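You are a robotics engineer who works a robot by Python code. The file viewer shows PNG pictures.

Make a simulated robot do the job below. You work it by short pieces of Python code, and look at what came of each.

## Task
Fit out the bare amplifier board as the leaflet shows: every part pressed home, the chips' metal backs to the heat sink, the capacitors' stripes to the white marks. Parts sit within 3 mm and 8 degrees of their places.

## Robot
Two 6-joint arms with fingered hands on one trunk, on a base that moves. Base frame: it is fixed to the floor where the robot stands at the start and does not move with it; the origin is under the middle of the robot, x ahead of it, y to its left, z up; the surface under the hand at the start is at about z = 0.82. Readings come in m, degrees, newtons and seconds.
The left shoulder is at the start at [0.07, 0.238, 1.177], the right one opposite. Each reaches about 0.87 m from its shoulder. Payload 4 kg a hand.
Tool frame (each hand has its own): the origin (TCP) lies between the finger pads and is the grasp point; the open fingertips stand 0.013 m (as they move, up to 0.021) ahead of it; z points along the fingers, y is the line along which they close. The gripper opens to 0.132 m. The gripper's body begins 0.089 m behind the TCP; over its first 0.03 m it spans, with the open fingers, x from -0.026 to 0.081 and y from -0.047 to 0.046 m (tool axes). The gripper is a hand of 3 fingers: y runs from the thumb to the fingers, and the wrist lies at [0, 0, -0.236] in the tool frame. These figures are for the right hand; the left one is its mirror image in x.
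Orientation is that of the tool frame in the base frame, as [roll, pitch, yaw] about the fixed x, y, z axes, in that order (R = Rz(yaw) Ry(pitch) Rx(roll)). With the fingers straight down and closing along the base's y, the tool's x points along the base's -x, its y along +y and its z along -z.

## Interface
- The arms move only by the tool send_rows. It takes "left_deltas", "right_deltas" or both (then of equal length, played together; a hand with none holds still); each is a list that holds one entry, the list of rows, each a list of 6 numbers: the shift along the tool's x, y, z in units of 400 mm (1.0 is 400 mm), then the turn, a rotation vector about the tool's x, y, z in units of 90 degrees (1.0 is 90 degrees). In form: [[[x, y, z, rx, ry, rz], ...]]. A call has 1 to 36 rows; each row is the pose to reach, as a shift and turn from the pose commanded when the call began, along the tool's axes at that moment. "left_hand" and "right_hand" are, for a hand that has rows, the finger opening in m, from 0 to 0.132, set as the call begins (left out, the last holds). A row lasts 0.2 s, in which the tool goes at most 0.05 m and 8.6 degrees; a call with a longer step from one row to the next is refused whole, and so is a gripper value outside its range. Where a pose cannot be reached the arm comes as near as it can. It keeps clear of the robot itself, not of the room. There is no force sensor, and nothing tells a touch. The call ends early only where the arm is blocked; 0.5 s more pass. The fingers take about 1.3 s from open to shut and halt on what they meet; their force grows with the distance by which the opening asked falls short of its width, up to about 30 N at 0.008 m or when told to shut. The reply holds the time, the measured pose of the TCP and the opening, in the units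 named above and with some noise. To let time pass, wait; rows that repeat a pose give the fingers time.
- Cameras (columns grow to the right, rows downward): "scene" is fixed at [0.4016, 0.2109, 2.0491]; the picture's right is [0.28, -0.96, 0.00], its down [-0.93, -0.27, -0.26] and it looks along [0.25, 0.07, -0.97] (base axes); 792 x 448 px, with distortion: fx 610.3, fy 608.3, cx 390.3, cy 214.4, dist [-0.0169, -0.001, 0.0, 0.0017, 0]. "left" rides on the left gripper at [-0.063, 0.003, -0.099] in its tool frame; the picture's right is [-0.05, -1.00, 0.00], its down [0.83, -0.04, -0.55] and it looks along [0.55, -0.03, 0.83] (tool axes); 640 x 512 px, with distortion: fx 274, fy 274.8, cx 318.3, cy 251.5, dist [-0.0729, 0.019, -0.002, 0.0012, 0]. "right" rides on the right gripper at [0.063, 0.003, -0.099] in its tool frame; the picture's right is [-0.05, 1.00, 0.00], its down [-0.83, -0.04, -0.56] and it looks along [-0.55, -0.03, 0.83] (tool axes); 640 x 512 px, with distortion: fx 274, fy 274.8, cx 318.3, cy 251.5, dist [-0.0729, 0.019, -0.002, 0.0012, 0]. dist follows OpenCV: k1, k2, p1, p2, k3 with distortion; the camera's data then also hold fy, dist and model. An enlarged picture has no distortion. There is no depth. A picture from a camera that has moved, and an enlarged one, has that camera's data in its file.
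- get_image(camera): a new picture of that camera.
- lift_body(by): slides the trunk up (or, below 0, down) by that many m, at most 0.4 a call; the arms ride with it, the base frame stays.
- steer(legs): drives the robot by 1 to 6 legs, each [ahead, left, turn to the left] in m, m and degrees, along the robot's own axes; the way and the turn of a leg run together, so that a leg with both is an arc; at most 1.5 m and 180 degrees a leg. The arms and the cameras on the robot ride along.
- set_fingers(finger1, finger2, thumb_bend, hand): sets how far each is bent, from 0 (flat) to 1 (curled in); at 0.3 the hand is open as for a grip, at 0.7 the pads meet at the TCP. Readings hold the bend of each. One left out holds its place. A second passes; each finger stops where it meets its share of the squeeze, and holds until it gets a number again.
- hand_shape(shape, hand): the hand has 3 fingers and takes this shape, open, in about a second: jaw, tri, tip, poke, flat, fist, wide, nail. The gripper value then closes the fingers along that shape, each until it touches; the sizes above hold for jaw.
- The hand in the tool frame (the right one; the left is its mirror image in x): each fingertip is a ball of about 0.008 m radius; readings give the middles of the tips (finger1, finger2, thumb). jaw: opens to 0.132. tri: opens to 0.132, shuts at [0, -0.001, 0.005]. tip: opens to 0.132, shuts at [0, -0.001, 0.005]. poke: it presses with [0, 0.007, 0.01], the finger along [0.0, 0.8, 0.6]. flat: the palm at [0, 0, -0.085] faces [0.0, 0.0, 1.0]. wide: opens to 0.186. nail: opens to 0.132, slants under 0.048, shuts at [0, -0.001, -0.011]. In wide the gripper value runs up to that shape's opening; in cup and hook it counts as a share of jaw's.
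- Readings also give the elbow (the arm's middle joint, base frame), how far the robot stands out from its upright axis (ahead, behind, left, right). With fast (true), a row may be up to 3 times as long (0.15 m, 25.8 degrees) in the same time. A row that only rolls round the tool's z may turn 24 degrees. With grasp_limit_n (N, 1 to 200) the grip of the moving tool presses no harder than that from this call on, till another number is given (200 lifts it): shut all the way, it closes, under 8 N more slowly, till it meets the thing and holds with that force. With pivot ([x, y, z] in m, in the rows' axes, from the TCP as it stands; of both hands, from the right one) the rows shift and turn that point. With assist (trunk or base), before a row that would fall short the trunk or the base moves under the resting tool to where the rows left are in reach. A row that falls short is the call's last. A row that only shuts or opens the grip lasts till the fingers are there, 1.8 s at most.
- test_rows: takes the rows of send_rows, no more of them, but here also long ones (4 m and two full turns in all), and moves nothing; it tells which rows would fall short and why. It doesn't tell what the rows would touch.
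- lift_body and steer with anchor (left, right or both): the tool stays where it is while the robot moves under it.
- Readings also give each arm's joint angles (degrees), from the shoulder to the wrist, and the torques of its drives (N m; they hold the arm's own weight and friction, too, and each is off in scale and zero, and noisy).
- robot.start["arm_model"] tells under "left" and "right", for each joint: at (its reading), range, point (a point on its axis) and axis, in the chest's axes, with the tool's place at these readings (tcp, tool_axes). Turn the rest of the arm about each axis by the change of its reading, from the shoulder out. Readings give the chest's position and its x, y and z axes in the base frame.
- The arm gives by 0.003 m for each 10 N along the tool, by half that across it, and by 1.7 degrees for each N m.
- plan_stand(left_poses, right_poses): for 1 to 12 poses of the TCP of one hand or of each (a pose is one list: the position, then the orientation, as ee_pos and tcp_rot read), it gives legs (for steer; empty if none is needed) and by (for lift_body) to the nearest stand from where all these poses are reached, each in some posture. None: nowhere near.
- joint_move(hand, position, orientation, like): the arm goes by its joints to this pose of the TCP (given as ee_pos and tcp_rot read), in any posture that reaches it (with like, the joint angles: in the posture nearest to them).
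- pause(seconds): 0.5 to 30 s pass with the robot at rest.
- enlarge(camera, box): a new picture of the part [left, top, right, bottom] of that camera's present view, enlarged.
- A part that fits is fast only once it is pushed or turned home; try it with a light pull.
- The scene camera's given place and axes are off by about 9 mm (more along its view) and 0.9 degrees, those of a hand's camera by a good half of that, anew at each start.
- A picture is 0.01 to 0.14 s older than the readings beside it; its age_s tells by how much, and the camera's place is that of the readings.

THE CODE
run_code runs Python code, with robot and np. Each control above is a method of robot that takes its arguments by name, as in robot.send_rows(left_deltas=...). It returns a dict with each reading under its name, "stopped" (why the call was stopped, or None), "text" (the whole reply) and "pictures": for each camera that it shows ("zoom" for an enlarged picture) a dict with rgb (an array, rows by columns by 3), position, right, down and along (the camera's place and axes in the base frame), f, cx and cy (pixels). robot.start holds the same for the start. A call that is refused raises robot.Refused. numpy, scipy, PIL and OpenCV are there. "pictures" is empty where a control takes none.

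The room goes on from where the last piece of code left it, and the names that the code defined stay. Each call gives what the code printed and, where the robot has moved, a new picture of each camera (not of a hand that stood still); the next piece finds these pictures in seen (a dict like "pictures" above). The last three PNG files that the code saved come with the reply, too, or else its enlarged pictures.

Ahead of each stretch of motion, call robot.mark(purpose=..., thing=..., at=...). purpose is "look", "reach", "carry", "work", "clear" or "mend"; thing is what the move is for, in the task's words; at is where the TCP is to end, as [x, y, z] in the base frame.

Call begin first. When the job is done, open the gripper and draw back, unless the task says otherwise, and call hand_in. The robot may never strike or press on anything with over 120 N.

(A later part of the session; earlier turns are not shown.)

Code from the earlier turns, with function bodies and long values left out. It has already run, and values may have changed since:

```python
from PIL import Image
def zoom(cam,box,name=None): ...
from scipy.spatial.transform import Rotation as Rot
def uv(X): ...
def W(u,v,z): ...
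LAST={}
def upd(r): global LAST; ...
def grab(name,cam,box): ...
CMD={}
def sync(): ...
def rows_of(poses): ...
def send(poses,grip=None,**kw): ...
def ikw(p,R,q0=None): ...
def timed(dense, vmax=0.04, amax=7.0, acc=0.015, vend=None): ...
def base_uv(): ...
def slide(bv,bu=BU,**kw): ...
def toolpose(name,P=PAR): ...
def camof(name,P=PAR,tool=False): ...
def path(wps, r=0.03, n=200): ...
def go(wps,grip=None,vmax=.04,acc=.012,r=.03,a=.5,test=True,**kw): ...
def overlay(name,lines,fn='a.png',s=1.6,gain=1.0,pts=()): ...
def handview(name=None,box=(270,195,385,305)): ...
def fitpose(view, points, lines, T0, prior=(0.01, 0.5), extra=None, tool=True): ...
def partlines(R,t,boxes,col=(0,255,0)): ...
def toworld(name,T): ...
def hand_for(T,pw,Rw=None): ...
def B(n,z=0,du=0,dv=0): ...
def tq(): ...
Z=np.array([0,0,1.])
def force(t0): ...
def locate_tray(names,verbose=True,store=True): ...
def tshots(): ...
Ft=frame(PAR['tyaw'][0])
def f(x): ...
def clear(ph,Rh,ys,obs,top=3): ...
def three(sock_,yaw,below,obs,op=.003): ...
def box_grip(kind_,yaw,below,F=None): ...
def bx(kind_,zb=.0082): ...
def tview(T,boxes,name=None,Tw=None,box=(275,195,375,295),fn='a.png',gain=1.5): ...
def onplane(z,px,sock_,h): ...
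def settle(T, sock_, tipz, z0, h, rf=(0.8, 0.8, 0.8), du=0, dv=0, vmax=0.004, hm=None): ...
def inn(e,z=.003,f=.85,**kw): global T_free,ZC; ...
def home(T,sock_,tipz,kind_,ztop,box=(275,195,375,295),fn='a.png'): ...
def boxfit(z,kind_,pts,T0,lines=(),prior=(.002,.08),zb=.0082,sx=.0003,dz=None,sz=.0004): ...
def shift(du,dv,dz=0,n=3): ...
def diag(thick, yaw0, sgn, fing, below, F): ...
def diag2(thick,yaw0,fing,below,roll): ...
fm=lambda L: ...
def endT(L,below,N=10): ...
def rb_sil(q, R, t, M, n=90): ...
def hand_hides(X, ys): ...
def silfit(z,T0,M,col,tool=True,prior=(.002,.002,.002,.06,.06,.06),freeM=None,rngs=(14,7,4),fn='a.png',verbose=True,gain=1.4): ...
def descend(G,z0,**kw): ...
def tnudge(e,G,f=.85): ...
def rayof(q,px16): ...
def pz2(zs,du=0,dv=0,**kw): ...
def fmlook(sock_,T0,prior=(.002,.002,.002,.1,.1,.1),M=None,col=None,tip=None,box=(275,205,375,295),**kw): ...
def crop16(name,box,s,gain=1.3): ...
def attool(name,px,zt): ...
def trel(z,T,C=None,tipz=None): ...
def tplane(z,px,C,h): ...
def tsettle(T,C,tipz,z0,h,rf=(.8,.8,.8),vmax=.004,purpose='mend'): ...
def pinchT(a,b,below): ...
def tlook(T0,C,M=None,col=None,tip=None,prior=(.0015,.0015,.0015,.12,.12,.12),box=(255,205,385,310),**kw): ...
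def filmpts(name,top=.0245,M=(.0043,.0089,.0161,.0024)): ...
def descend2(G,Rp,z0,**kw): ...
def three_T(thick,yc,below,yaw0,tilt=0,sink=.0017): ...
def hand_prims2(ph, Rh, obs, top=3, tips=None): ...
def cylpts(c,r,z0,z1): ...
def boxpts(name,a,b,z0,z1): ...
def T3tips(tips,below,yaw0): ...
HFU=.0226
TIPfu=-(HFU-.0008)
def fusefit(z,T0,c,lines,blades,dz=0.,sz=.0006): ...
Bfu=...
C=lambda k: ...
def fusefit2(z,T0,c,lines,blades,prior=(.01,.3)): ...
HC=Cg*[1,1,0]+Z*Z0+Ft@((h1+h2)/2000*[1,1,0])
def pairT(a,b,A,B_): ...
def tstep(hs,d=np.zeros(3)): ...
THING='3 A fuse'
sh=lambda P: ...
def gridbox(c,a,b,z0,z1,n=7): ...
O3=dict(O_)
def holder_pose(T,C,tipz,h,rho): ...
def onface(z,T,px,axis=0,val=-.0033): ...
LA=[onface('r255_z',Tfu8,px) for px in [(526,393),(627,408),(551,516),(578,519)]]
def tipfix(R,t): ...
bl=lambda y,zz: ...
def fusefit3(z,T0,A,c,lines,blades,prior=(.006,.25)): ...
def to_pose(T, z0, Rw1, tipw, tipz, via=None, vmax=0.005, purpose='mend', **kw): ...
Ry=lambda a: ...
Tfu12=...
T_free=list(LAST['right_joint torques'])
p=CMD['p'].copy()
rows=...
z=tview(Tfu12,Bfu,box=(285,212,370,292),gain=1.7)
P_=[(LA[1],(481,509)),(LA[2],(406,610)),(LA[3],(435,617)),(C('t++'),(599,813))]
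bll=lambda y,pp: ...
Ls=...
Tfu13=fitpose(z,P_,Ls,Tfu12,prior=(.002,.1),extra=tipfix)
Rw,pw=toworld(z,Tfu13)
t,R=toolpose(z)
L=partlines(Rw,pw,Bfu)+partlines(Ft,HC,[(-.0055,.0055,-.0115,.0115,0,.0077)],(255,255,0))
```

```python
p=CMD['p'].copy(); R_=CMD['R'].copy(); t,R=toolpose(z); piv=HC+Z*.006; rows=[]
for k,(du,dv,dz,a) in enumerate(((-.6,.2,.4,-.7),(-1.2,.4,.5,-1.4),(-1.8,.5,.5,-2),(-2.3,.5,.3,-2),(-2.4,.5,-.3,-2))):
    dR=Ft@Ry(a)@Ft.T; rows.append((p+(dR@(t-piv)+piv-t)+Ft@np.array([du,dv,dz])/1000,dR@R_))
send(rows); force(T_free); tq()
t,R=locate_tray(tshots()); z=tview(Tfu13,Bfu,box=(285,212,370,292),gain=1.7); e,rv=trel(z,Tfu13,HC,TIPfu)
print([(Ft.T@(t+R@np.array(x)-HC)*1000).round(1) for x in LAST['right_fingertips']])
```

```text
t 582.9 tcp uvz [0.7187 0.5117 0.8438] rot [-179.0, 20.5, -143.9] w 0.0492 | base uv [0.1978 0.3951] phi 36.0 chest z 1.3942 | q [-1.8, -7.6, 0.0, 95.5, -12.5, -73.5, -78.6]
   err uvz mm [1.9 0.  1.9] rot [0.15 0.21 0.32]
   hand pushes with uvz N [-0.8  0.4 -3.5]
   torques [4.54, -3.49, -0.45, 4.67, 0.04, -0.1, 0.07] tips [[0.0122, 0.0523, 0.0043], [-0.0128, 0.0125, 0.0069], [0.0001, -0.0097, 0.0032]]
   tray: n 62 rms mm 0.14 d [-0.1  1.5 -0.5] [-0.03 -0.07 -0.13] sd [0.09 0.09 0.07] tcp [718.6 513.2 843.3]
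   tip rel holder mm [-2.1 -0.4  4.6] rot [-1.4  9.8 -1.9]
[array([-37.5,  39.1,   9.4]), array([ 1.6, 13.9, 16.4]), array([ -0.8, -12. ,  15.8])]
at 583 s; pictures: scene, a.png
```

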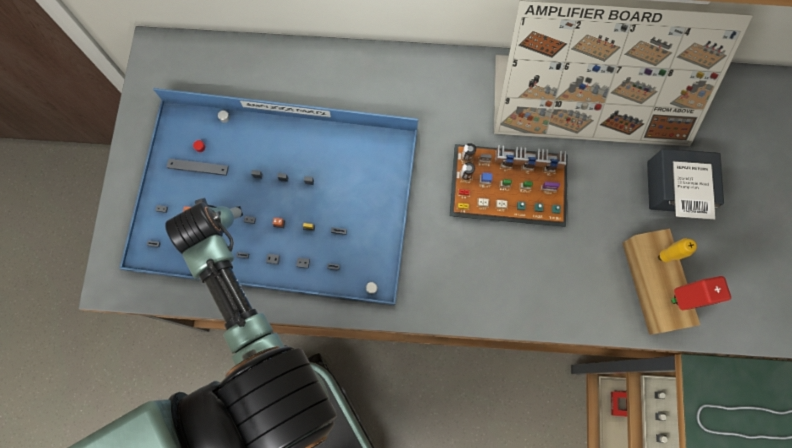

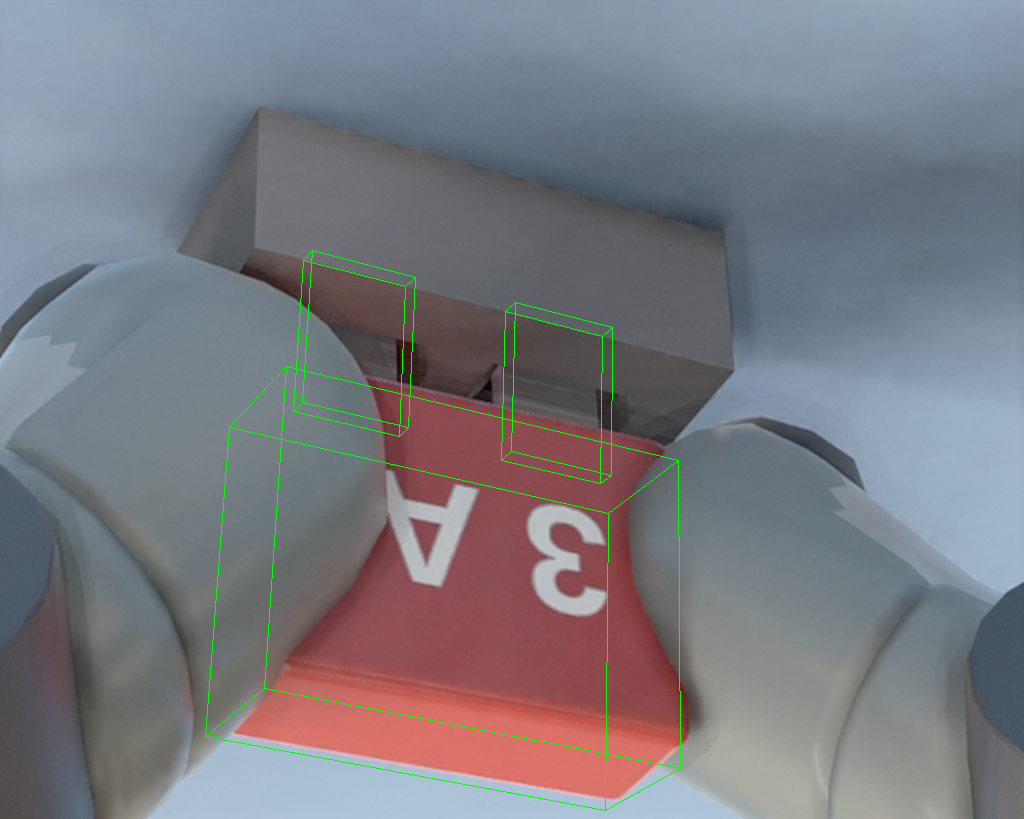

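```python
robot.mark(purpose='mend',thing=THING,at=list(CMD['p']+Z*.001))
p=CMD['p'].copy(); send([(p+Z*h/1000,CMD['R']) for h in (.4,.8,1,1)],grasp_limit_n=3); tq(); print(LAST['right_bend'])
z=tview(Tfu13,[],name=handview(),box=(275,205,380,295),gain=1.7)
```

```text
t 583.9 tcp uvz [0.7168 0.5128 0.8444] rot [-179.2, 20.5, -144.1] w 0.0519 | base uv [0.1977 0.3951] phi 36.0 chest z 1.394 | q [-1.9, -7.7, 0.0, 95.6, -12.4, -73.6, -78.6]
   err uvz mm [-0.1  1.1  1.5] rot [0.32 0.29 0.19]
   torques [4.23, -2.06, -0.31, 4.8, -0.48, -0.39, 0.02] tips [[0.0119, 0.0518, 0.0067], [-0.0124, 0.0113, 0.0055], [-0.0003, -0.0145, 0.0039]]
[0.43, 0.67, 0.67]
at 584 s; pictures: scene, a.png
```

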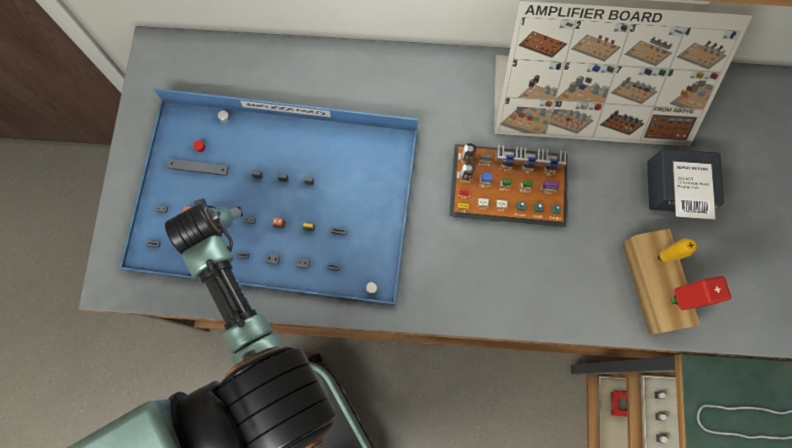

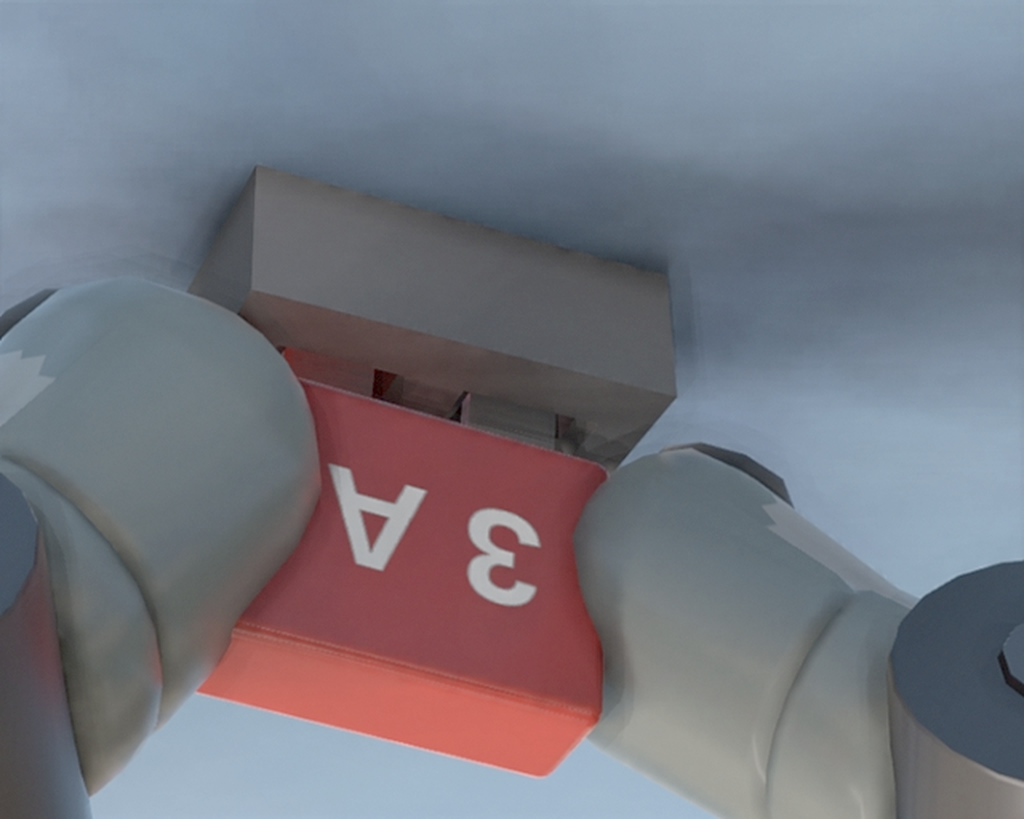

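```python
upd(robot.set_fingers(finger2=.6,thumb_bend=.63,hand='right')); tq(); print(LAST['right_bend'])
t,R=locate_tray(tshots()); Tw=(Ft,HC+Z*HFU); z=tview((R.T@Ft,R.T@(HC+Z*HFU-t)),Bfu[:1],box=(265,195,395,300),gain=1.7)
```

```text
torques [6.58, -2.71, -0.41, 5.95, -0.13, 0.22, 0.06] tips [[0.0121, 0.0534, 0.0043], [-0.0118, 0.0162, 0.0064], [0.0003, -0.0165, 0.0056]]
[0.43, 0.65, 0.66]
   tray: n 65 rms mm 0.13 d [ 0.5  1.5 -0.8] [-0.03 -0.1  -0.16] sd [0.09 0.1  0.07] tcp [717.5 514.4 843.8]
at 585 s; pictures: scene, right, a.png
```

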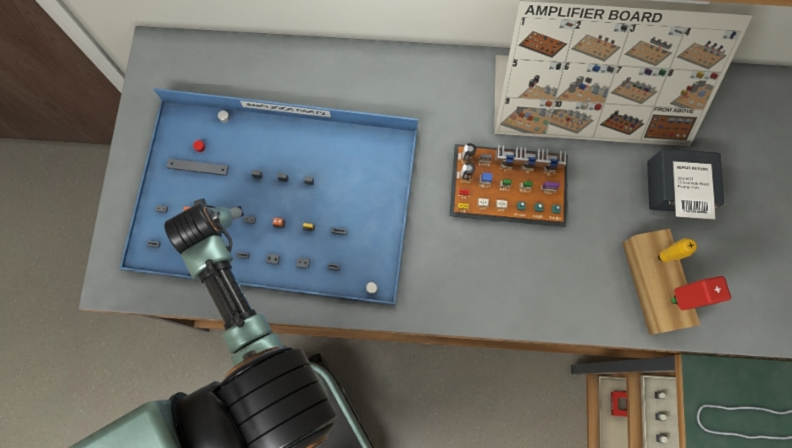

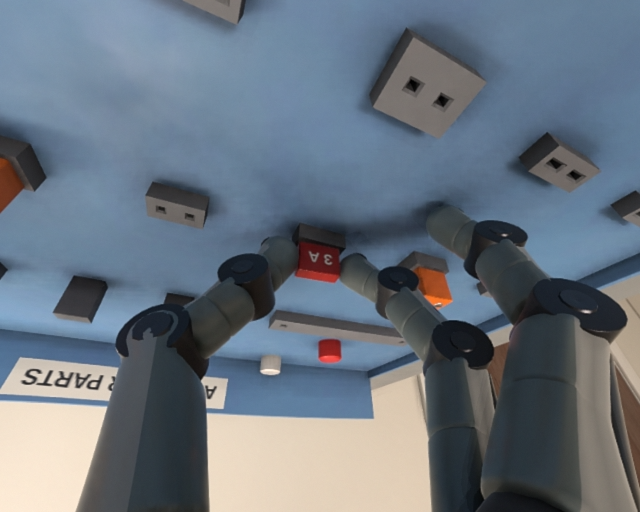

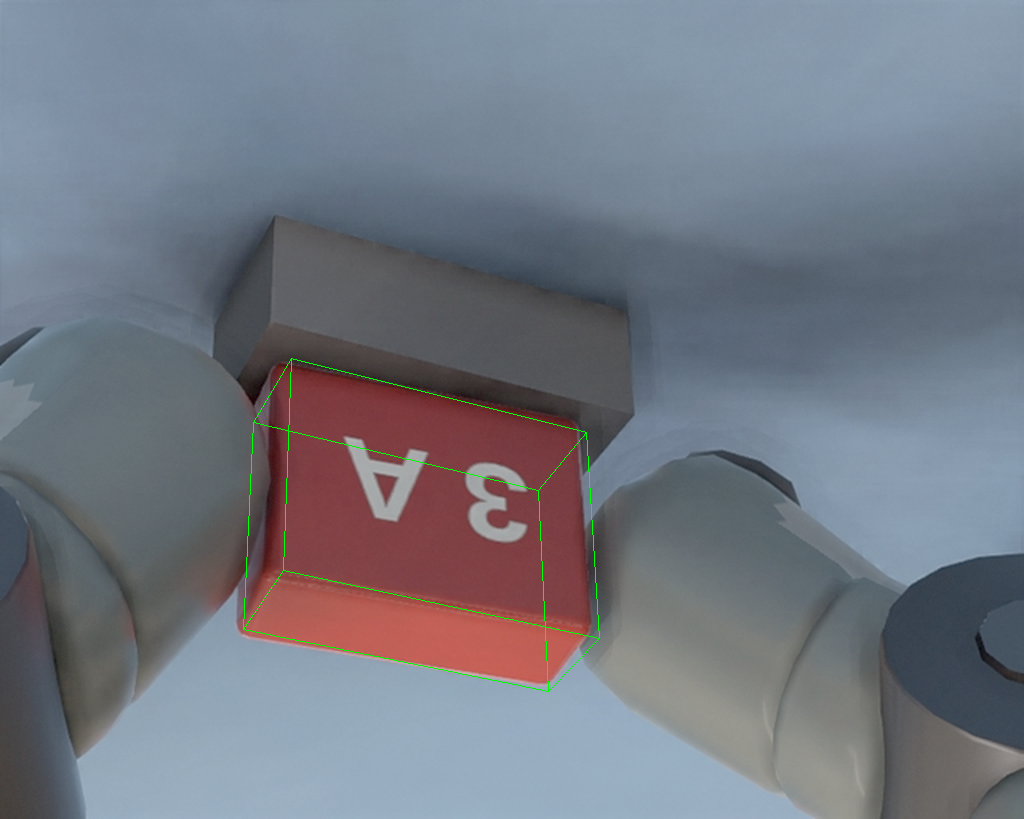

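```python
for n in ('Tq','T2','T3','Tn','Tb','T'): 
    X=globals()[n]; print(n,X[0].round(2).tolist(),(X[1]*1000).round(1))
def prims3(tips):
    tips=np.array(tips); P=[]
    def dipof(tp,pip,l1,l2,s):
        v=pip-tp; L=np.linalg.norm(v); x=(l1**2-l2**2+L**2)/(2*L); h=np.sqrt(max(l1**2-x**2,0)); n=np.array([0,-v[2],v[1]])/L*s; return tp+v/L*x+n*h
    for nm,tp in (('f1',tips[0]),('f2',tips[1])):
        pip=np.array([tp[0],.0438+(tp[1]-.016)*.45,-.042]); dip=dipof(tp,pip,.0215,.0285,1)
        P+=[(nm+' tip',tp,dip,.0085),(nm+' mid',dip,pip,.009),(nm+' prox',pip,np.array([tp[0],.035,-.09]),.0105)]
    tp=tips[2]; pip=np.array([0,-.047+(tp[1]+.0163)*.5,-.043]); dip=tp+[0,-.0106-(tp[1]+.0163)*.15,-.0197]
    return P+[('th tip',tp,dip,.0091),('th mid',dip,pip,.0094),('th prox',pip,np.array([0,-.035,-.09]),.0105)]
def clear3(ph,Rh,tips,obs,top=3):
    out=[]
    for nm,pts in obs.items():
        X=(pts-ph)@Rh; best=(1,'')
        for n_,a,b,r in prims3(tips):
            t=np.clip((X-a)@(b-a)/((b-a)@(b-a)),0,1); best=min(best,(np.linalg.norm(X-a-t[:,None]*(b-a),axis=1).min()-r,n_))
        out.append((round(float(best[0])*1000,1),nm,best[1]))
    return sorted(out)[:top]
O3['CP2']=np.array([B('CP2',zz)+.0124*np.array([np.cos(a),np.sin(a),0]) for a in np.linspace(0,6.28,60) for zz in np.linspace(.01,.048,12)])
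for yf,zf in ((0,.002),(-.004,0),(-.008,-.002),(-.012,-.005)):
    dz=.0052-zf; yt=yf-np.sqrt(.0188**2-dz**2); tips=[[.012,yf,zf],[-.012,yf,zf],[0,yt,.0052]]
    T=T3tips(tips,.004,180); ph,Rh=hand_for(T,B('F3',HFU)); print(yf,'tilt',np.degrees(np.arccos(-Rh[2,2])).round(1),clear3(ph,Rh,tips,O3,4))
```

```text
Tq [[-0.91, -0.42, 0.0], [-0.42, 0.91, 0.04], [-0.02, 0.03, -1.0]] [-5.9 -2.5 -1.3]
T2 [[-0.91, -0.41, -0.03], [-0.41, 0.9, 0.11], [-0.02, 0.11, -0.99]] [-6.1 -2.4 -1.5]
T3 [[-0.0, -1.0, 0.0], [-0.97, 0.0, -0.24], [0.24, -0.0, -0.97]] [ 0.  -7.6 -2. ]
Tn [[-0.89, -0.46, -0.05], [-0.46, 0.88, 0.14], [-0.02, 0.15, -0.99]] [-7.3  1.8 -1.3]
Tb [[-0.91, -0.4, -0.08], [-0.41, 0.91, 0.1], [0.03, 0.12, -0.99]] [-7.5  0.4  1.6]
T [[-0.94, -0.33, -0.07], [-0.34, 0.92, 0.21], [-0.01, 0.23, -0.97]] [-5.3  0.3  4. ]
0 tilt 9.8 [(-4.1, 'CP2', 'th mid'), (9.5, 'board', 'th tip'), (10.3, 'F1s', 'f1 tip'), (12.5, 'O1s', 'f1 tip')]
-0.004 tilt 16.1 [(0.3, 'CP2', 'th mid'), (9.2, 'F1s', 'f1 tip'), (9.5, 'board', 'th tip'), (12.5, 'O1s', 'f1 tip')]
-0.008 tilt 22.5 [(4.7, 'CP2', 'th mid'), (7.5, 'F1s', 'f1 tip'), (9.5, 'board', 'th tip'), (12.5, 'O1s', 'f1 tip')]
-0.012 tilt 32.9 [(4.3, 'F1s', 'f1 tip'), (7.3, 'CP2', 'th tip'), (9.5, 'board', 'th tip'), (12.4, 'O1s', 'f1 tip')]
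at 585 s; pictures: none, as the robot has not moved
```

```python
tips=[[.012,-.002,-.0025],[-.012,-.002,-.0025],[0,-.0192,.0052]]; Tg=T3tips(tips,.0045,180)
Cg=HC+Z*HFU; Rp=Ft@Tg[0].T; G=Cg-Rp@Tg[1]; print(uv(G),Rot.from_matrix(Rp).as_euler('xyz',degrees=True))
p=CMD['p'].copy(); R_=CMD['R'].copy(); robot.mark(purpose='mend',thing=THING,at=list(G+Z*.024))
poses=[(p,R_),(p+Z*.001,R_)]+timed(path([(p+Z*.028,R_),(G+Z*.032,Rp),(G+Z*.024,Rp)],.01),vmax=.02,acc=.004)
print(len(poses),robot.test_rows(right_deltas=[rows_of(poses)])['text'])
send(poses,grasp_limit_n=20); tq()
upd(robot.set_fingers(finger1=.76,finger2=.76,thumb_bend=.57,hand='right')); tq(); print(LAST['right_bend'])
t,R=locate_tray(tshots()); z=tview((R.T@Ft,R.T@(Cg-t)),Bfu[:1],box=(220,170,420,330),gain=1.6)
```

```text
[0.7145 0.5169 0.8396] [-155.8832    0.      -80.0838]
18 right hand would fall short: row 9, 10, 11, 12, 13, 14, 15, 16, 17, 18 (row 9: the arm would meet the robot's body; short by 0.001 m and 10.0 degrees; no clear posture reaches the last pose from here; it does with the base 0.071 m ahead and 0.071 to the left; it does with the tool turned by [-3.0, 15.0, 0.0] degrees about the base axes; with assist the robot looks for a place from which the rows are in reach)
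right fingertips at the last pose, as now bent (base frame): [[0.556, 0.627, 0.838], [0.586, 0.657, 0.851], [0.617, 0.65, 0.867]]
t 587.2 tcp uvz [0.7169 0.515  0.8709] rot [-172.2, 18.7, -129.7] w 0.0591 | base uv [0.1977 0.3951] phi 36.0 chest z 1.3928 | q [-1.1, -10.1, 0.0, 99.3, -16.6, -78.9, -93.0]
   err uvz mm [ 2.4 -1.9  7.3] rot [ 24.47   6.49 -46.17]
clock: 587.2
left_ee_pos: [0.0395, 0.8712, 1.3719]
left_tcp_rot: [-179.9, 0.0, -132.6]
left_gripper_width: 0.1321
left_shape: jaw
left_bend: [0.3, 0.3, 0.3]
left_fingertips: [[-0.0116, 0.074, 0.0048], [0.0116, 0.0747, 0.0052], [-0.0001, -0.0748, 0.0037]]
left_joint angles: [33.2, 120.4, 0.0, 131.0, -46.7, 97.9, -55.2]
left_joint torques: [2.39, 8.68, -0.22, -3.92, 0.0, 0.06, 0.02]
left_elbow: [-0.2577, 0.7817, 1.549]
right_ee_pos: [0.6021, 0.6455, 0.8709]
right_tcp_rot: [-172.2, 18.7, -129.7]
right_gripper_width: 0.0591
right_shape: fingers
right_bend: [0.43, 0.6, 0.64]
right_fingertips: [[0.0121, 0.0534, 0.0043], [-0.0118, 0.0247, 0.0051], [0.0, -0.0208, 0.0044]]
right_joint angles: [-1.1, -10.1, 0.0, 99.3, -16.6, -78.9, -93.0]
right_joint torques: [6.99, -3.02, -0.37, 5.74, -0.2, 0.13, 0.06]
right_elbow: [0.3106, 0.3756, 1.0793]
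right hand out of reach, approached as far as the arm can: row 8 (row 8: the arm would meet the robot's body; short by 0.0 m and 3.0 degrees)
right joints allow a turn about the tool's z of: [260.0, -80.0]
trunk travel left (down, up): [-0.84, 0.1]
robot x, y, heading: [0.1164, 0.4262, 47.3]
stands out: [0.512, 0.262, 0.597, 0.3]
chest position: [0.1149, 0.4295, 1.3928]
chest axes: [[0.676, 0.7369, -0.0014], [-0.7369, 0.676, -0.0011], [0.0002, 0.0018, 1.0]]
   torques [6.99, -3.02, -0.37, 5.74, -0.2, 0.13, 0.06] tips [[0.0121, 0.0534, 0.0043], [-0.0118, 0.0247, 0.0051], [0.0, -0.0208, 0.0044]]
   torques [6.47, -2.79, -0.24, 5.77, -0.19, 0.17, 0.07] tips [[0.0114, 0.0152, 0.0019], [-0.0122, -0.0019, -0.0012], [-0.0001, -0.0319, 0.0038]]
[0.67, 0.76, 0.56]
   tray: n 82 rms mm 0.16 d [ 0.3  0.2 -0.8] [-0.05 -0.01 -0.18] sd [0.12 0.11 0.1 ] tcp [717.4 515.1 870.3]
at 588 s; pictures: scene, right, a.png
```

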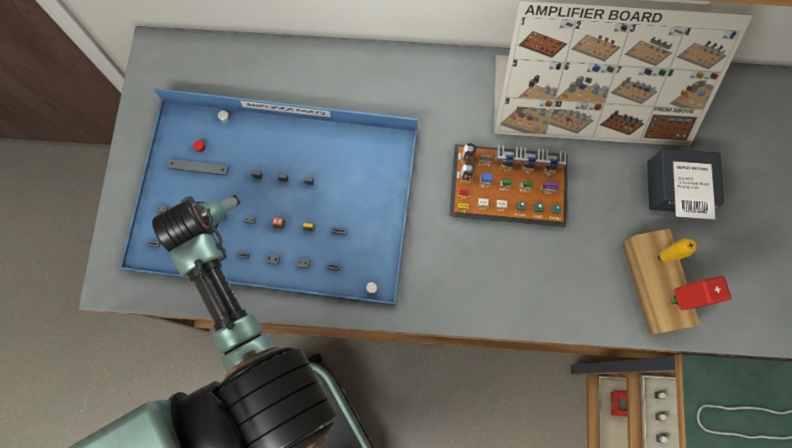

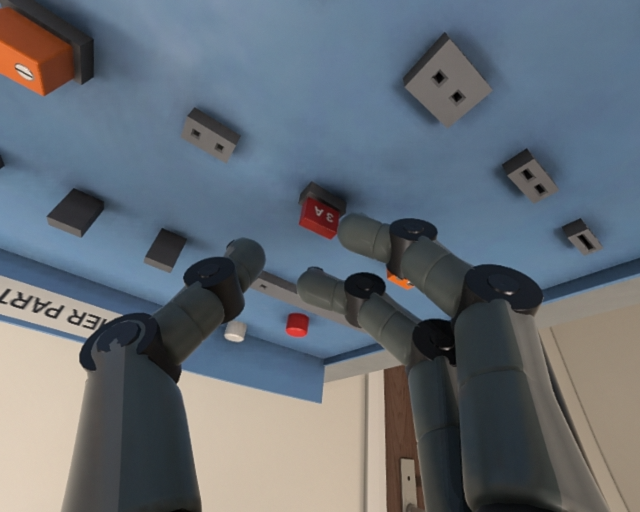

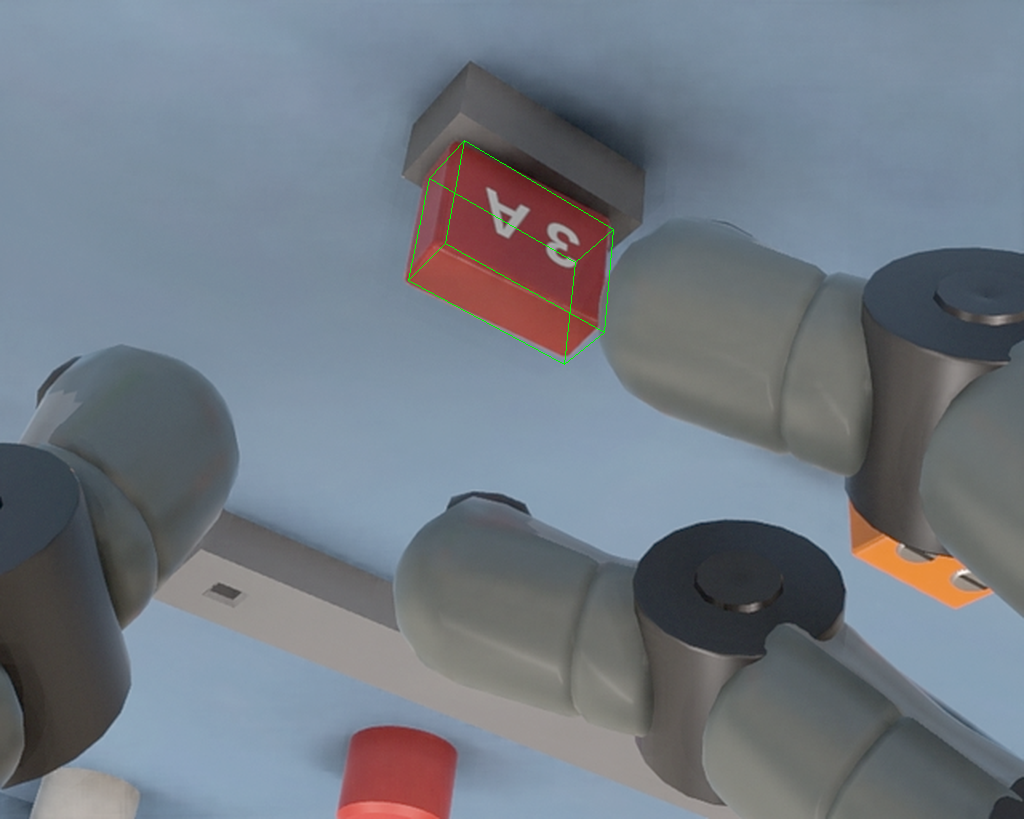

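```python
sync()
def try_stand(p,R,bv,bu=None):
    b=base_uv()[0]; d=W(0 if bu is None else bu-b[0],bv-b[1],0); out=ikw(p-d,R); return out
print(ikw(CMD['p'],CMD['R']))
for bv in (.42,.46,.50,.54,.58): print('tray',bv,[try_stand(G+Z*h,Rp,bv) for h in (0,.085)])
ph,Rh=hand_for(Tg,B('F3',HFU))
for bv in (.05,.1,.15,.2): print('F3',bv,[try_stand(ph+Z*h,Rh,bv) for h in (0,.07)])
```

```text
(array([ -0.3279, -10.3357,   0.    ,  98.4855, -16.974 , -78.9221, -92.9083]), np.float64(2.803326467395138e-13))
tray 0.42 [(array([  -3.0912,  -12.0207,    0.    ,   94.2209,  -26.9121,  -71.9177, -141.085 ]), np.float64(2.7466841597414214e-13)), (array([  -2.2528,  -15.8548,    0.    ,  108.3571,  -29.1919,  -84.8635, -148.7417]), np.float64(2.929314320225811e-13))]
tray 0.46 [(array([  -7.3343,   -6.8944,    0.    ,   99.3896,  -21.59  ,  -72.7745, -141.5883]), np.float64(1.1265541749013856e-11)), (array([  -6.1939,   -9.318 ,    0.    ,  113.5971,  -22.84  ,  -86.782 , -147.9671]), np.float64(2.393789366476365e-13))]
tray 0.5 [(array([ -11.5039,   -0.7389,    0.    ,  103.6472,  -15.7753,  -73.1671, -140.6719]), np.float64(3.3838887315425706e-12)), (array([ -10.2791,   -1.0363,    0.    ,  118.0058,  -15.3576,  -88.1623, -144.984 ]), np.float64(3.5238348347953377e-13))]
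tray 0.54 [(array([ -15.7708,    6.4266,    0.    ,  107.0161,   -9.6121,  -72.7504, -138.3263]), np.float64(4.3350792178881393e-13)), (array([ -14.8203,    9.128 ,    0.    ,  121.5585,   -6.8667,  -88.2145, -139.5719]), np.float64(1.3000820966321186e-12))]
tray 0.58 [(array([ -20.3037,   14.5213,    0.    ,  109.4967,   -3.3323,  -71.153 , -134.6273]), np.float64(6.086762357787277e-13)), (array([ -20.212 ,   21.3049,    0.    ,  124.2136,    2.1938,  -85.966 , -131.6776]), np.float64(2.4418538393866425e-13))]
F3 0.05 [(array([  -2.942 ,   17.0977,    0.    ,   94.9881,    1.9485,  -72.911 , -140.4009]), np.float64(5.314893608187424e-13)), (array([  -2.3915,   21.4115,    0.    ,  106.4382,    5.9576,  -84.8019, -138.9281]), np.float64(1.1135593388407969e-11))]
F3 0.1 [(array([  -8.6451,   26.0308,    0.    ,   97.6279,    9.6577,  -69.9419, -137.472 ]), np.float64(2.2782049625828896e-13)), (array([  -9.1203,   33.4157,    0.    ,  109.09  ,   15.6726,  -80.2802, -133.0205]), np.float64(1.644703682705702e-13))]
F3 0.15 [(array([ -14.9173,   35.6348,    0.    ,   98.8567,   17.2557,  -64.832 , -133.7231]), np.float64(5.175726023329198e-13)), (array([ -17.567 ,   47.307 ,    0.    ,  110.3327,   25.0778,  -71.966 , -125.4108]), np.float64(3.936890667918179e-13))]
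F3 0.2 [(array([ -21.9627,   45.5769,    0.    ,   98.6801,   24.3519,  -57.5159, -129.5157]), np.float64(5.133479161143443e-13)), (array([ -29.347 ,   64.2016,    0.    ,  110.1534,   33.0593,  -58.6942, -114.6828]), np.float64(2.5551425094683324e-13))]
at 588 s; pictures: none, as the robot has not moved
```

```python
robot.mark(purpose='mend',thing=THING,at=list(G+Z*.024))
slide(.525,anchor='right'); tq(); print(LAST['right_bend'])
tips=[[.012,-.005,-.0028],[-.012,-.005,-.0028],[0,-.0223,.0047]]; Tg=T3tips(tips,.0045,180)
Rp=Ft@Tg[0].T; G=Cg-Rp@Tg[1]; print(uv(G),Rot.from_matrix(Rp).as_euler('xyz',degrees=True))
go([(G+Z*.03,Rp),(G+Z*.02,Rp)],vmax=.02,acc=.004,a=0,r=.005); tq()
t,R=locate_tray(tshots()); z=tview((R.T@Ft,R.T@(Cg-t)),Bfu[:1],box=(220,170,420,330),gain=1.6)
print([(Ft.T@(t+R@np.array(x)-Cg)*1000).round(1) for x in LAST['right_fingertips']])
```

```text
t 591.6 tcp uvz [0.7175 0.515  0.87  ] rot [-172.2, 18.7, -129.8] w 0.0178 | base uv [0.1956 0.529 ] phi 35.9 chest z 1.3935 | q [-15.0, 13.2, 0.0, 112.3, 4.2, -78.4, -86.1]
   torques [3.74, 1.81, -0.33, 5.59, -0.29, 0.14, 0.02] tips [[0.0114, -0.0011, -0.0022], [-0.0112, -0.0024, -0.0019], [-0.0001, -0.0319, 0.0038]]
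[0.76, 0.76, 0.56]
[0.7118 0.517  0.8382] [-156.562    -0.      -80.0838]
t 594.4 tcp uvz [0.7121 0.5173 0.8579] rot [-156.4, -0.1, -79.9] w 0.0178 | base uv [0.1956 0.5288] phi 35.9 chest z 1.3935 | q [-15.2, 4.3, 0.0, 110.2, -10.8, -76.6, -140.0]
   err uvz mm [ 0.3  0.3 -0.3] rot [-0.1  -0.16  0.18]
   torques [3.68, 0.88, -0.43, 5.82, -0.24, 0.2, 0.1] tips [[0.0114, -0.0011, -0.0022], [-0.0112, -0.0024, -0.0019], [-0.0001, -0.0319, 0.0038]]
   tray: n 54 rms mm 0.13 d [-0.6  0.6  0.1] [-0.07  0.01 -0.13] sd [0.14 0.11 0.18] tcp [711.5 517.9 858. ]
[array([-13.1, -10.5,  13.3]), array([-11.8,  12.1,  13.5]), array([17.5,  1.1, 20.1])]
at 594 s; pictures: scene, right, left, a.png
```

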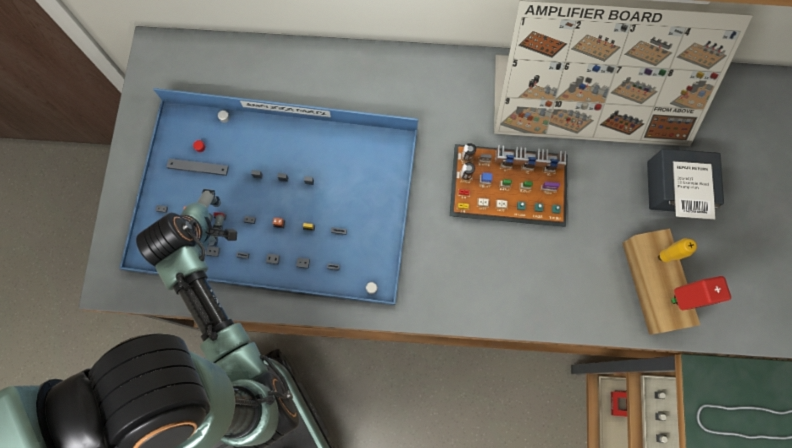

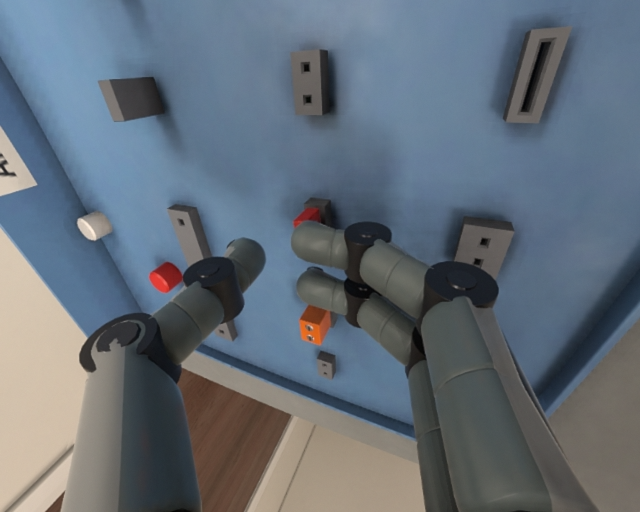

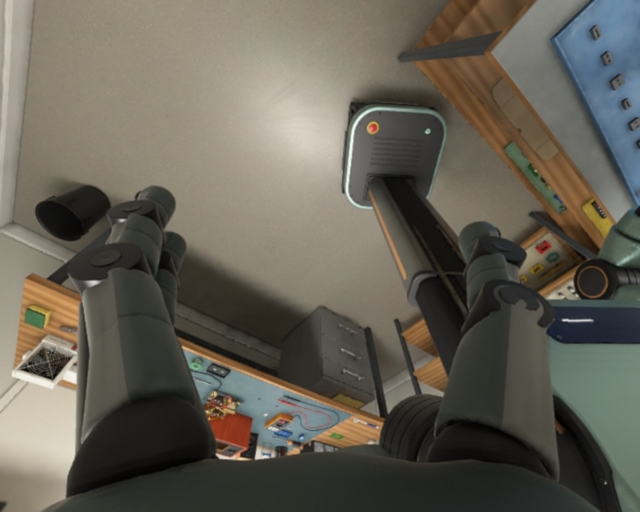

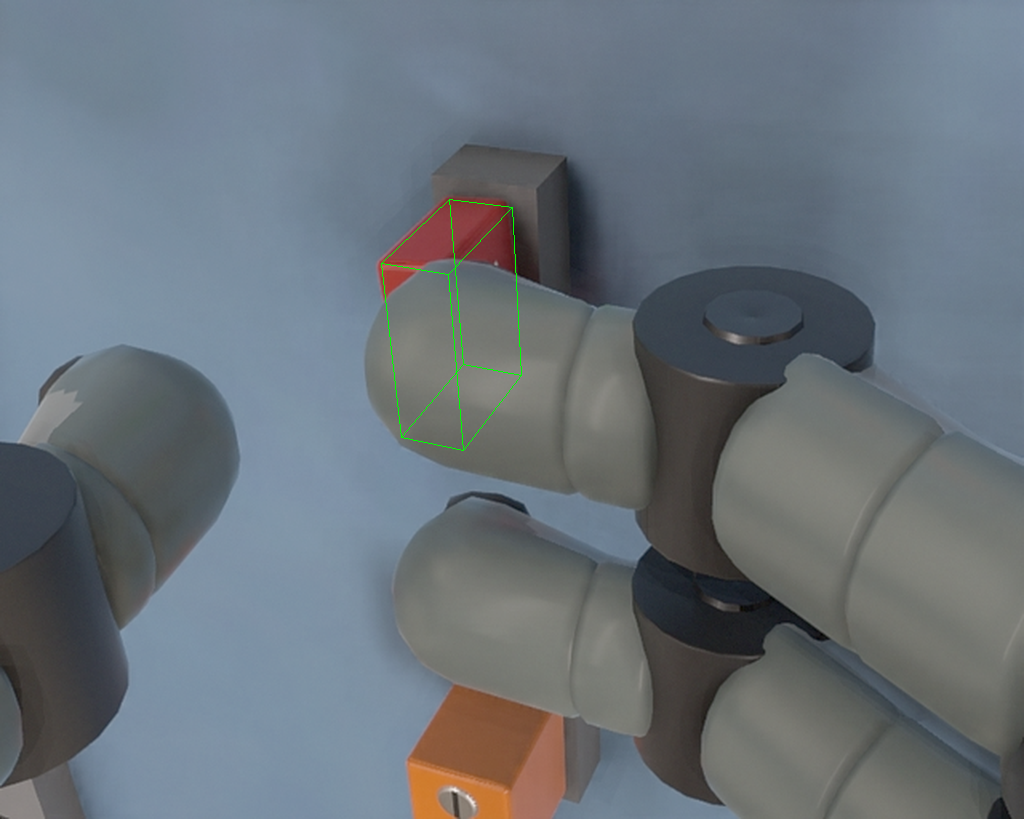

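```python
tips=[[.012,-.0035,-.0028],[-.012,-.0035,-.0028],[0,-.0208,.0047]]; Tg=T3tips(tips,.0045,180)
Cg=HC+Z*HFU+Ft@[0,-.0003,0]; Rp=Ft@Tg[0].T; G=Cg-Rp@Tg[1]
t,R=toolpose(z); d=G-t; p=CMD['p']; Rn=Rp@R.T@CMD['R']; robot.mark(purpose='reach',thing=THING,at=list(G))
go([(p+d*[1,1,.35]-Ft@[.003,0,0],Rn),(p+d*[1,1,.9]-Ft@[.0025,0,0],Rn),(p+d-Ft@[.0012,0,0],Rn)],vmax=.008,acc=.003,a=0,r=.003,test=False)
t,R=locate_tray(tshots()); z=tview((R.T@Ft,R.T@(Cg-t)),Bfu[:1],box=(230,200,380,320),gain=1.6)
print('off',(Ft.T@(t-G)*1000).round(1),[(Ft.T@(t+R@np.array(x)-Cg)*1000).round(1) for x in LAST['right_fingertips']])
```

```text
t 595.6 tcp uvz [0.7126 0.5156 0.8391] rot [-156.4, 0.0, -80.0] w 0.0178 | base uv [0.1956 0.5288] phi 35.9 chest z 1.3935 | q [-15.1, 4.3, 0.0, 106.7, -10.9, -73.2, -139.3]
   err uvz mm [ 0.3 -0.2  0.2] rot [-0.18 -0.31  0.14]
   tray: n 55 rms mm 0.12 d [-0.4  1.1 -0.2] [-0.19  0.03 -0.03] sd [0.11 0.09 0.18] tcp [712.2 516.7 838.9]
off [-1.  -0.   0.1] [array([-12.4, -11.4,  -5.9]), array([-11.1,  11.2,  -5.7]), array([18.3,  0.1,  0.9])]
at 596 s; pictures: scene, right, a.png
```

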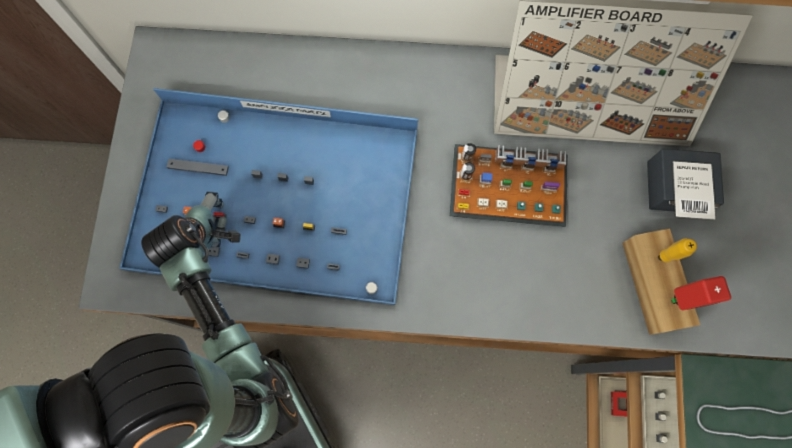

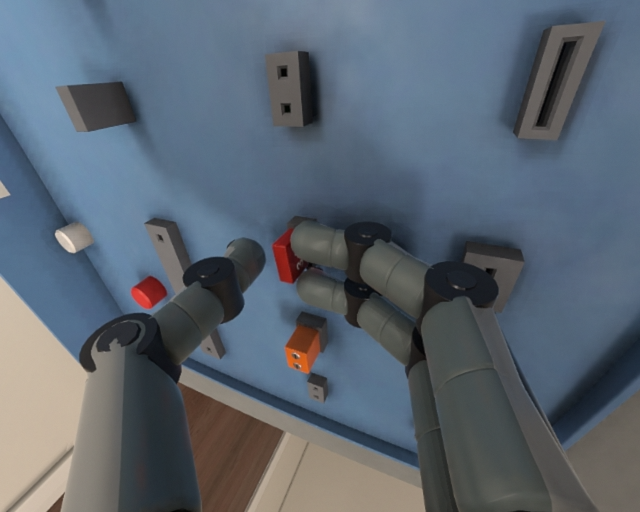

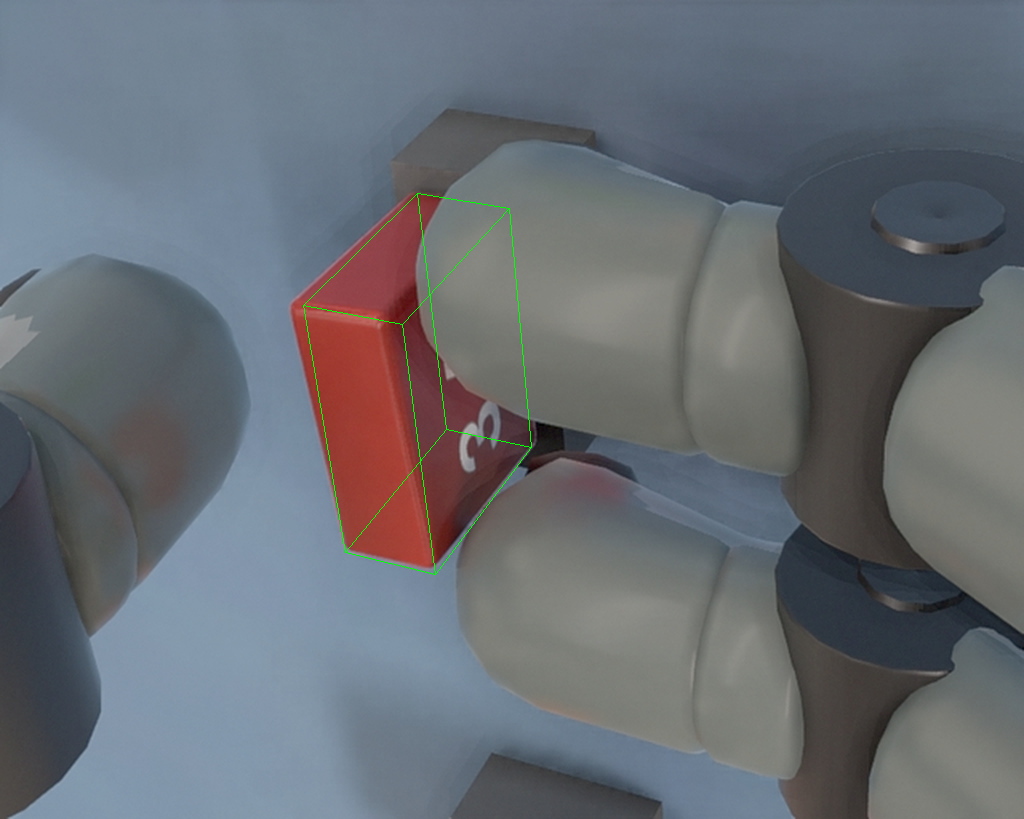

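```python
T_free=list(LAST['right_joint torques'])
upd(robot.set_fingers(finger1=.79,finger2=.79,thumb_bend=.638,hand='right')); tq(); print(LAST['right_bend']); force(T_free)
t,R=locate_tray(tshots()); z=tview((R.T@Ft,R.T@(Cg-t)),Bfu[:1],box=(240,205,360,305),gain=1.6)
print('off',(Ft.T@(t-G)*1000).round(1),[(Ft.T@(t+R@np.array(x)-Cg)*1000).round(1) for x in LAST['right_fingertips']])
```

```text
torques [3.15, 0.36, -0.43, 6.13, -0.55, 0.44, 0.06] tips [[0.0121, -0.0063, -0.0067], [-0.0121, -0.0066, -0.0066], [0.0009, -0.0227, 0.0045]]
[0.79, 0.79, 0.63]
   hand pushes with uvz N [ 0.6 -0.2  0.5]
   tray: n 52 rms mm 0.11 d [-0.1  0.5  0.2] [-0.11  0.02 -0.04] sd [0.11 0.08 0.18] tcp [711.5 516.4 839.6]
off [-1.7 -0.3  0.9] [array([-10.1, -12.4,   1.1]), array([-9.8, 11.8,  1.1]), array([ 9.4, -1.2, -2.6])]
at 597 s; pictures: scene, right, a.png
```

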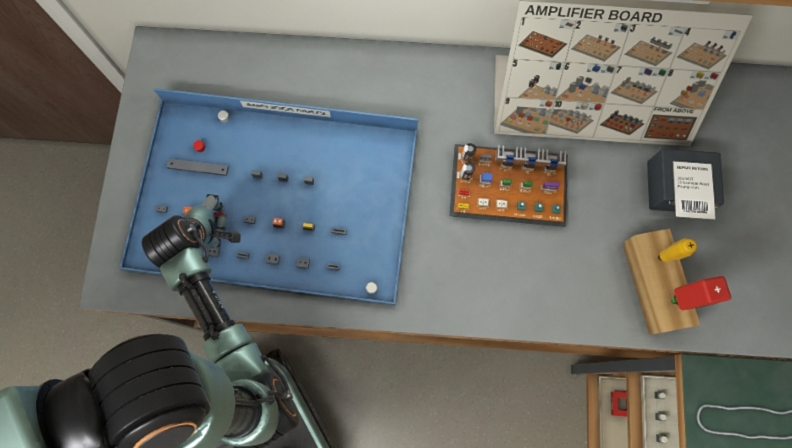

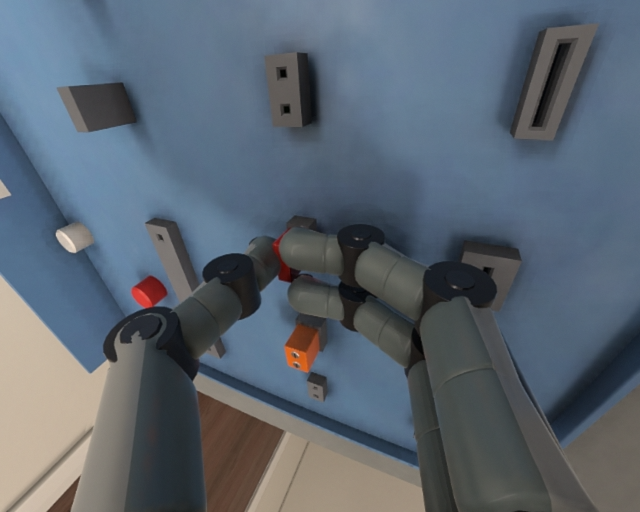

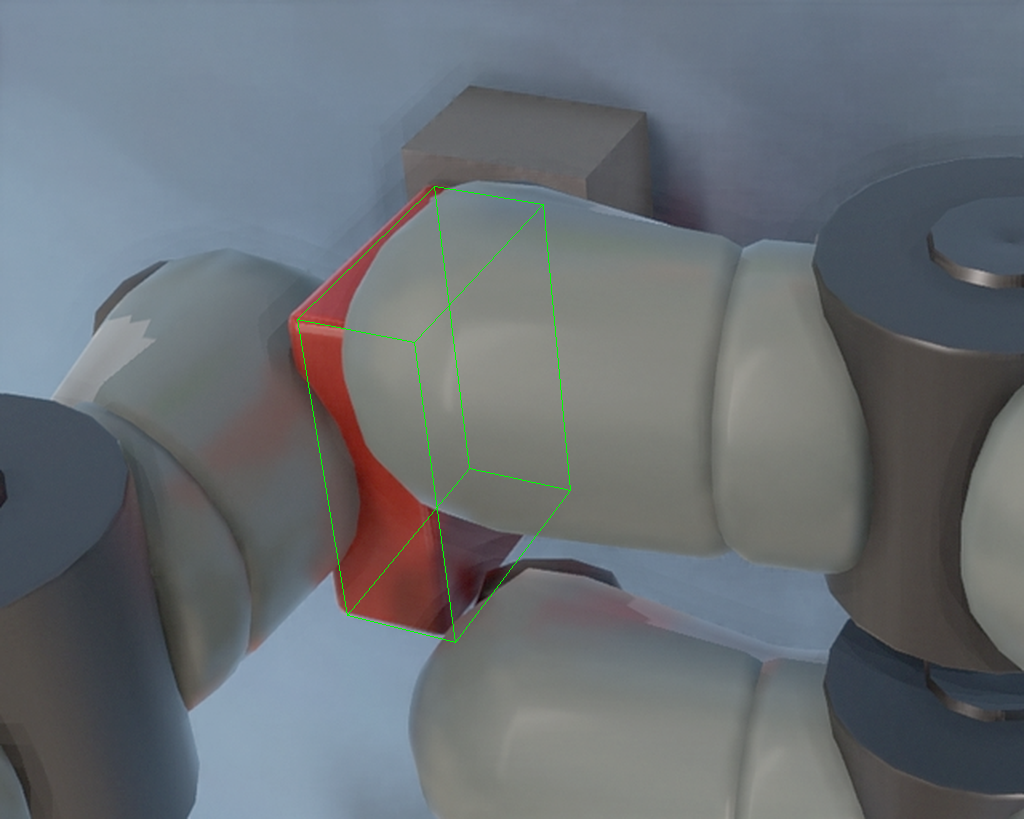

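```python
grab('kn','right',[90,215,290,375]); q=camof('kn',tool=True)
P=prims3(LAST['right_fingertips']); pts=[P[6][1],P[6][2]+[.0097,0,0],P[7][2]+[.0104,0,0]]; print(np.round(pts,4))
t,R=toolpose('kn'); overlay('kn',[],'a.png',gain=1.6,pts=[t+R@x for x in pts])
```

```text
[[ 0.0009 -0.0227  0.0045]
 [ 0.0106 -0.0323 -0.0152]
 [ 0.0104 -0.0502 -0.043 ]]
at 597 s; pictures: a.png
```

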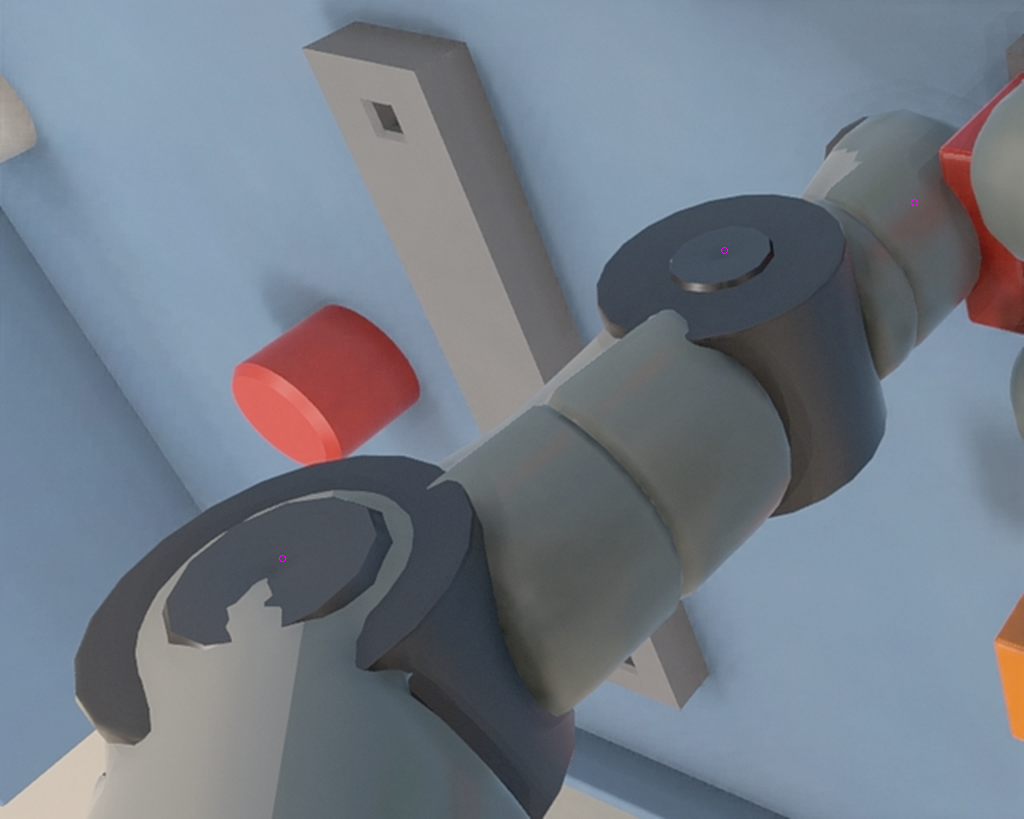

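```python
tips=[[.012,-.002,-.0033],[-.012,-.002,-.0033],[0,-.0191,.0046]]; Tg=T3tips(tips,.0047,180)
Rp=Ft@Tg[0].T; G=Cg-Rp@Tg[1]; robot.mark(purpose='reach',thing=THING,at=list(G))
print(clear3(*hand_for(Tg,B('F3',HFU)),tips,O3,4))
upd(robot.set_fingers(finger1=.74,finger2=.74,thumb_bend=.615,hand='right')); tq()
d=G-t; t,R=toolpose(z); d=G-t; p=CMD['p']; Rn=Rp@R.T@CMD['R']; print(Ft.T@d*1000)
go([(p+d,Rn)],vmax=.002,acc=.002,a=0,test=False)
t,R=locate_tray(tshots()); z=tview((R.T@Ft,R.T@(Cg-t)),Bfu[:1],box=(240,205,360,305),gain=1.6)
print('off',(Ft.T@(t-G)*1000).round(1),[(Ft.T@(t+R@np.array(x)-Cg)*1000).round(1) for x in LAST['right_fingertips']])
```

```text
[(4.4, 'CP2', 'th mid'), (6.7, 'F1s', 'f1 tip'), (8.8, 'board', 'th tip'), (12.1, 'O1s', 'f1 tip')]
   torques [2.76, 0.68, -0.29, 5.98, -0.33, 0.17, 0.04] tips [[0.0118, 0.0011, 0.0006], [-0.0115, 0.0007, 0.0], [-0.0002, -0.0233, 0.0042]]
[ 3.3588  0.2807 -0.9511]
t 599.1 tcp uvz [0.7158 0.5145 0.8386] rot [-155.8, 0.2, -80.0] w 0.0141 | base uv [0.1955 0.5288] phi 35.9 chest z 1.3945 | q [-15.0, 4.5, 0.0, 106.4, -11.0, -72.5, -139.0]
   err uvz mm [ 0.1 -1.5  0.6] rot [-0.07  0.3   0.18]
   tray: n 44 rms mm 0.11 d [-1.4  1.9  0.3] [-0.06  0.02 -0.05] sd [0.13 0.09 0.19] tcp [714.4 516.5 838.9]
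off [-0.4 -0.2  0.2] [array([-11.6, -12.7,  -9.6]), array([-10.9,  11.3,  -8.6]), array([12.7,  0. , -2.6])]
at 599 s; pictures: scene, right, a.png
```

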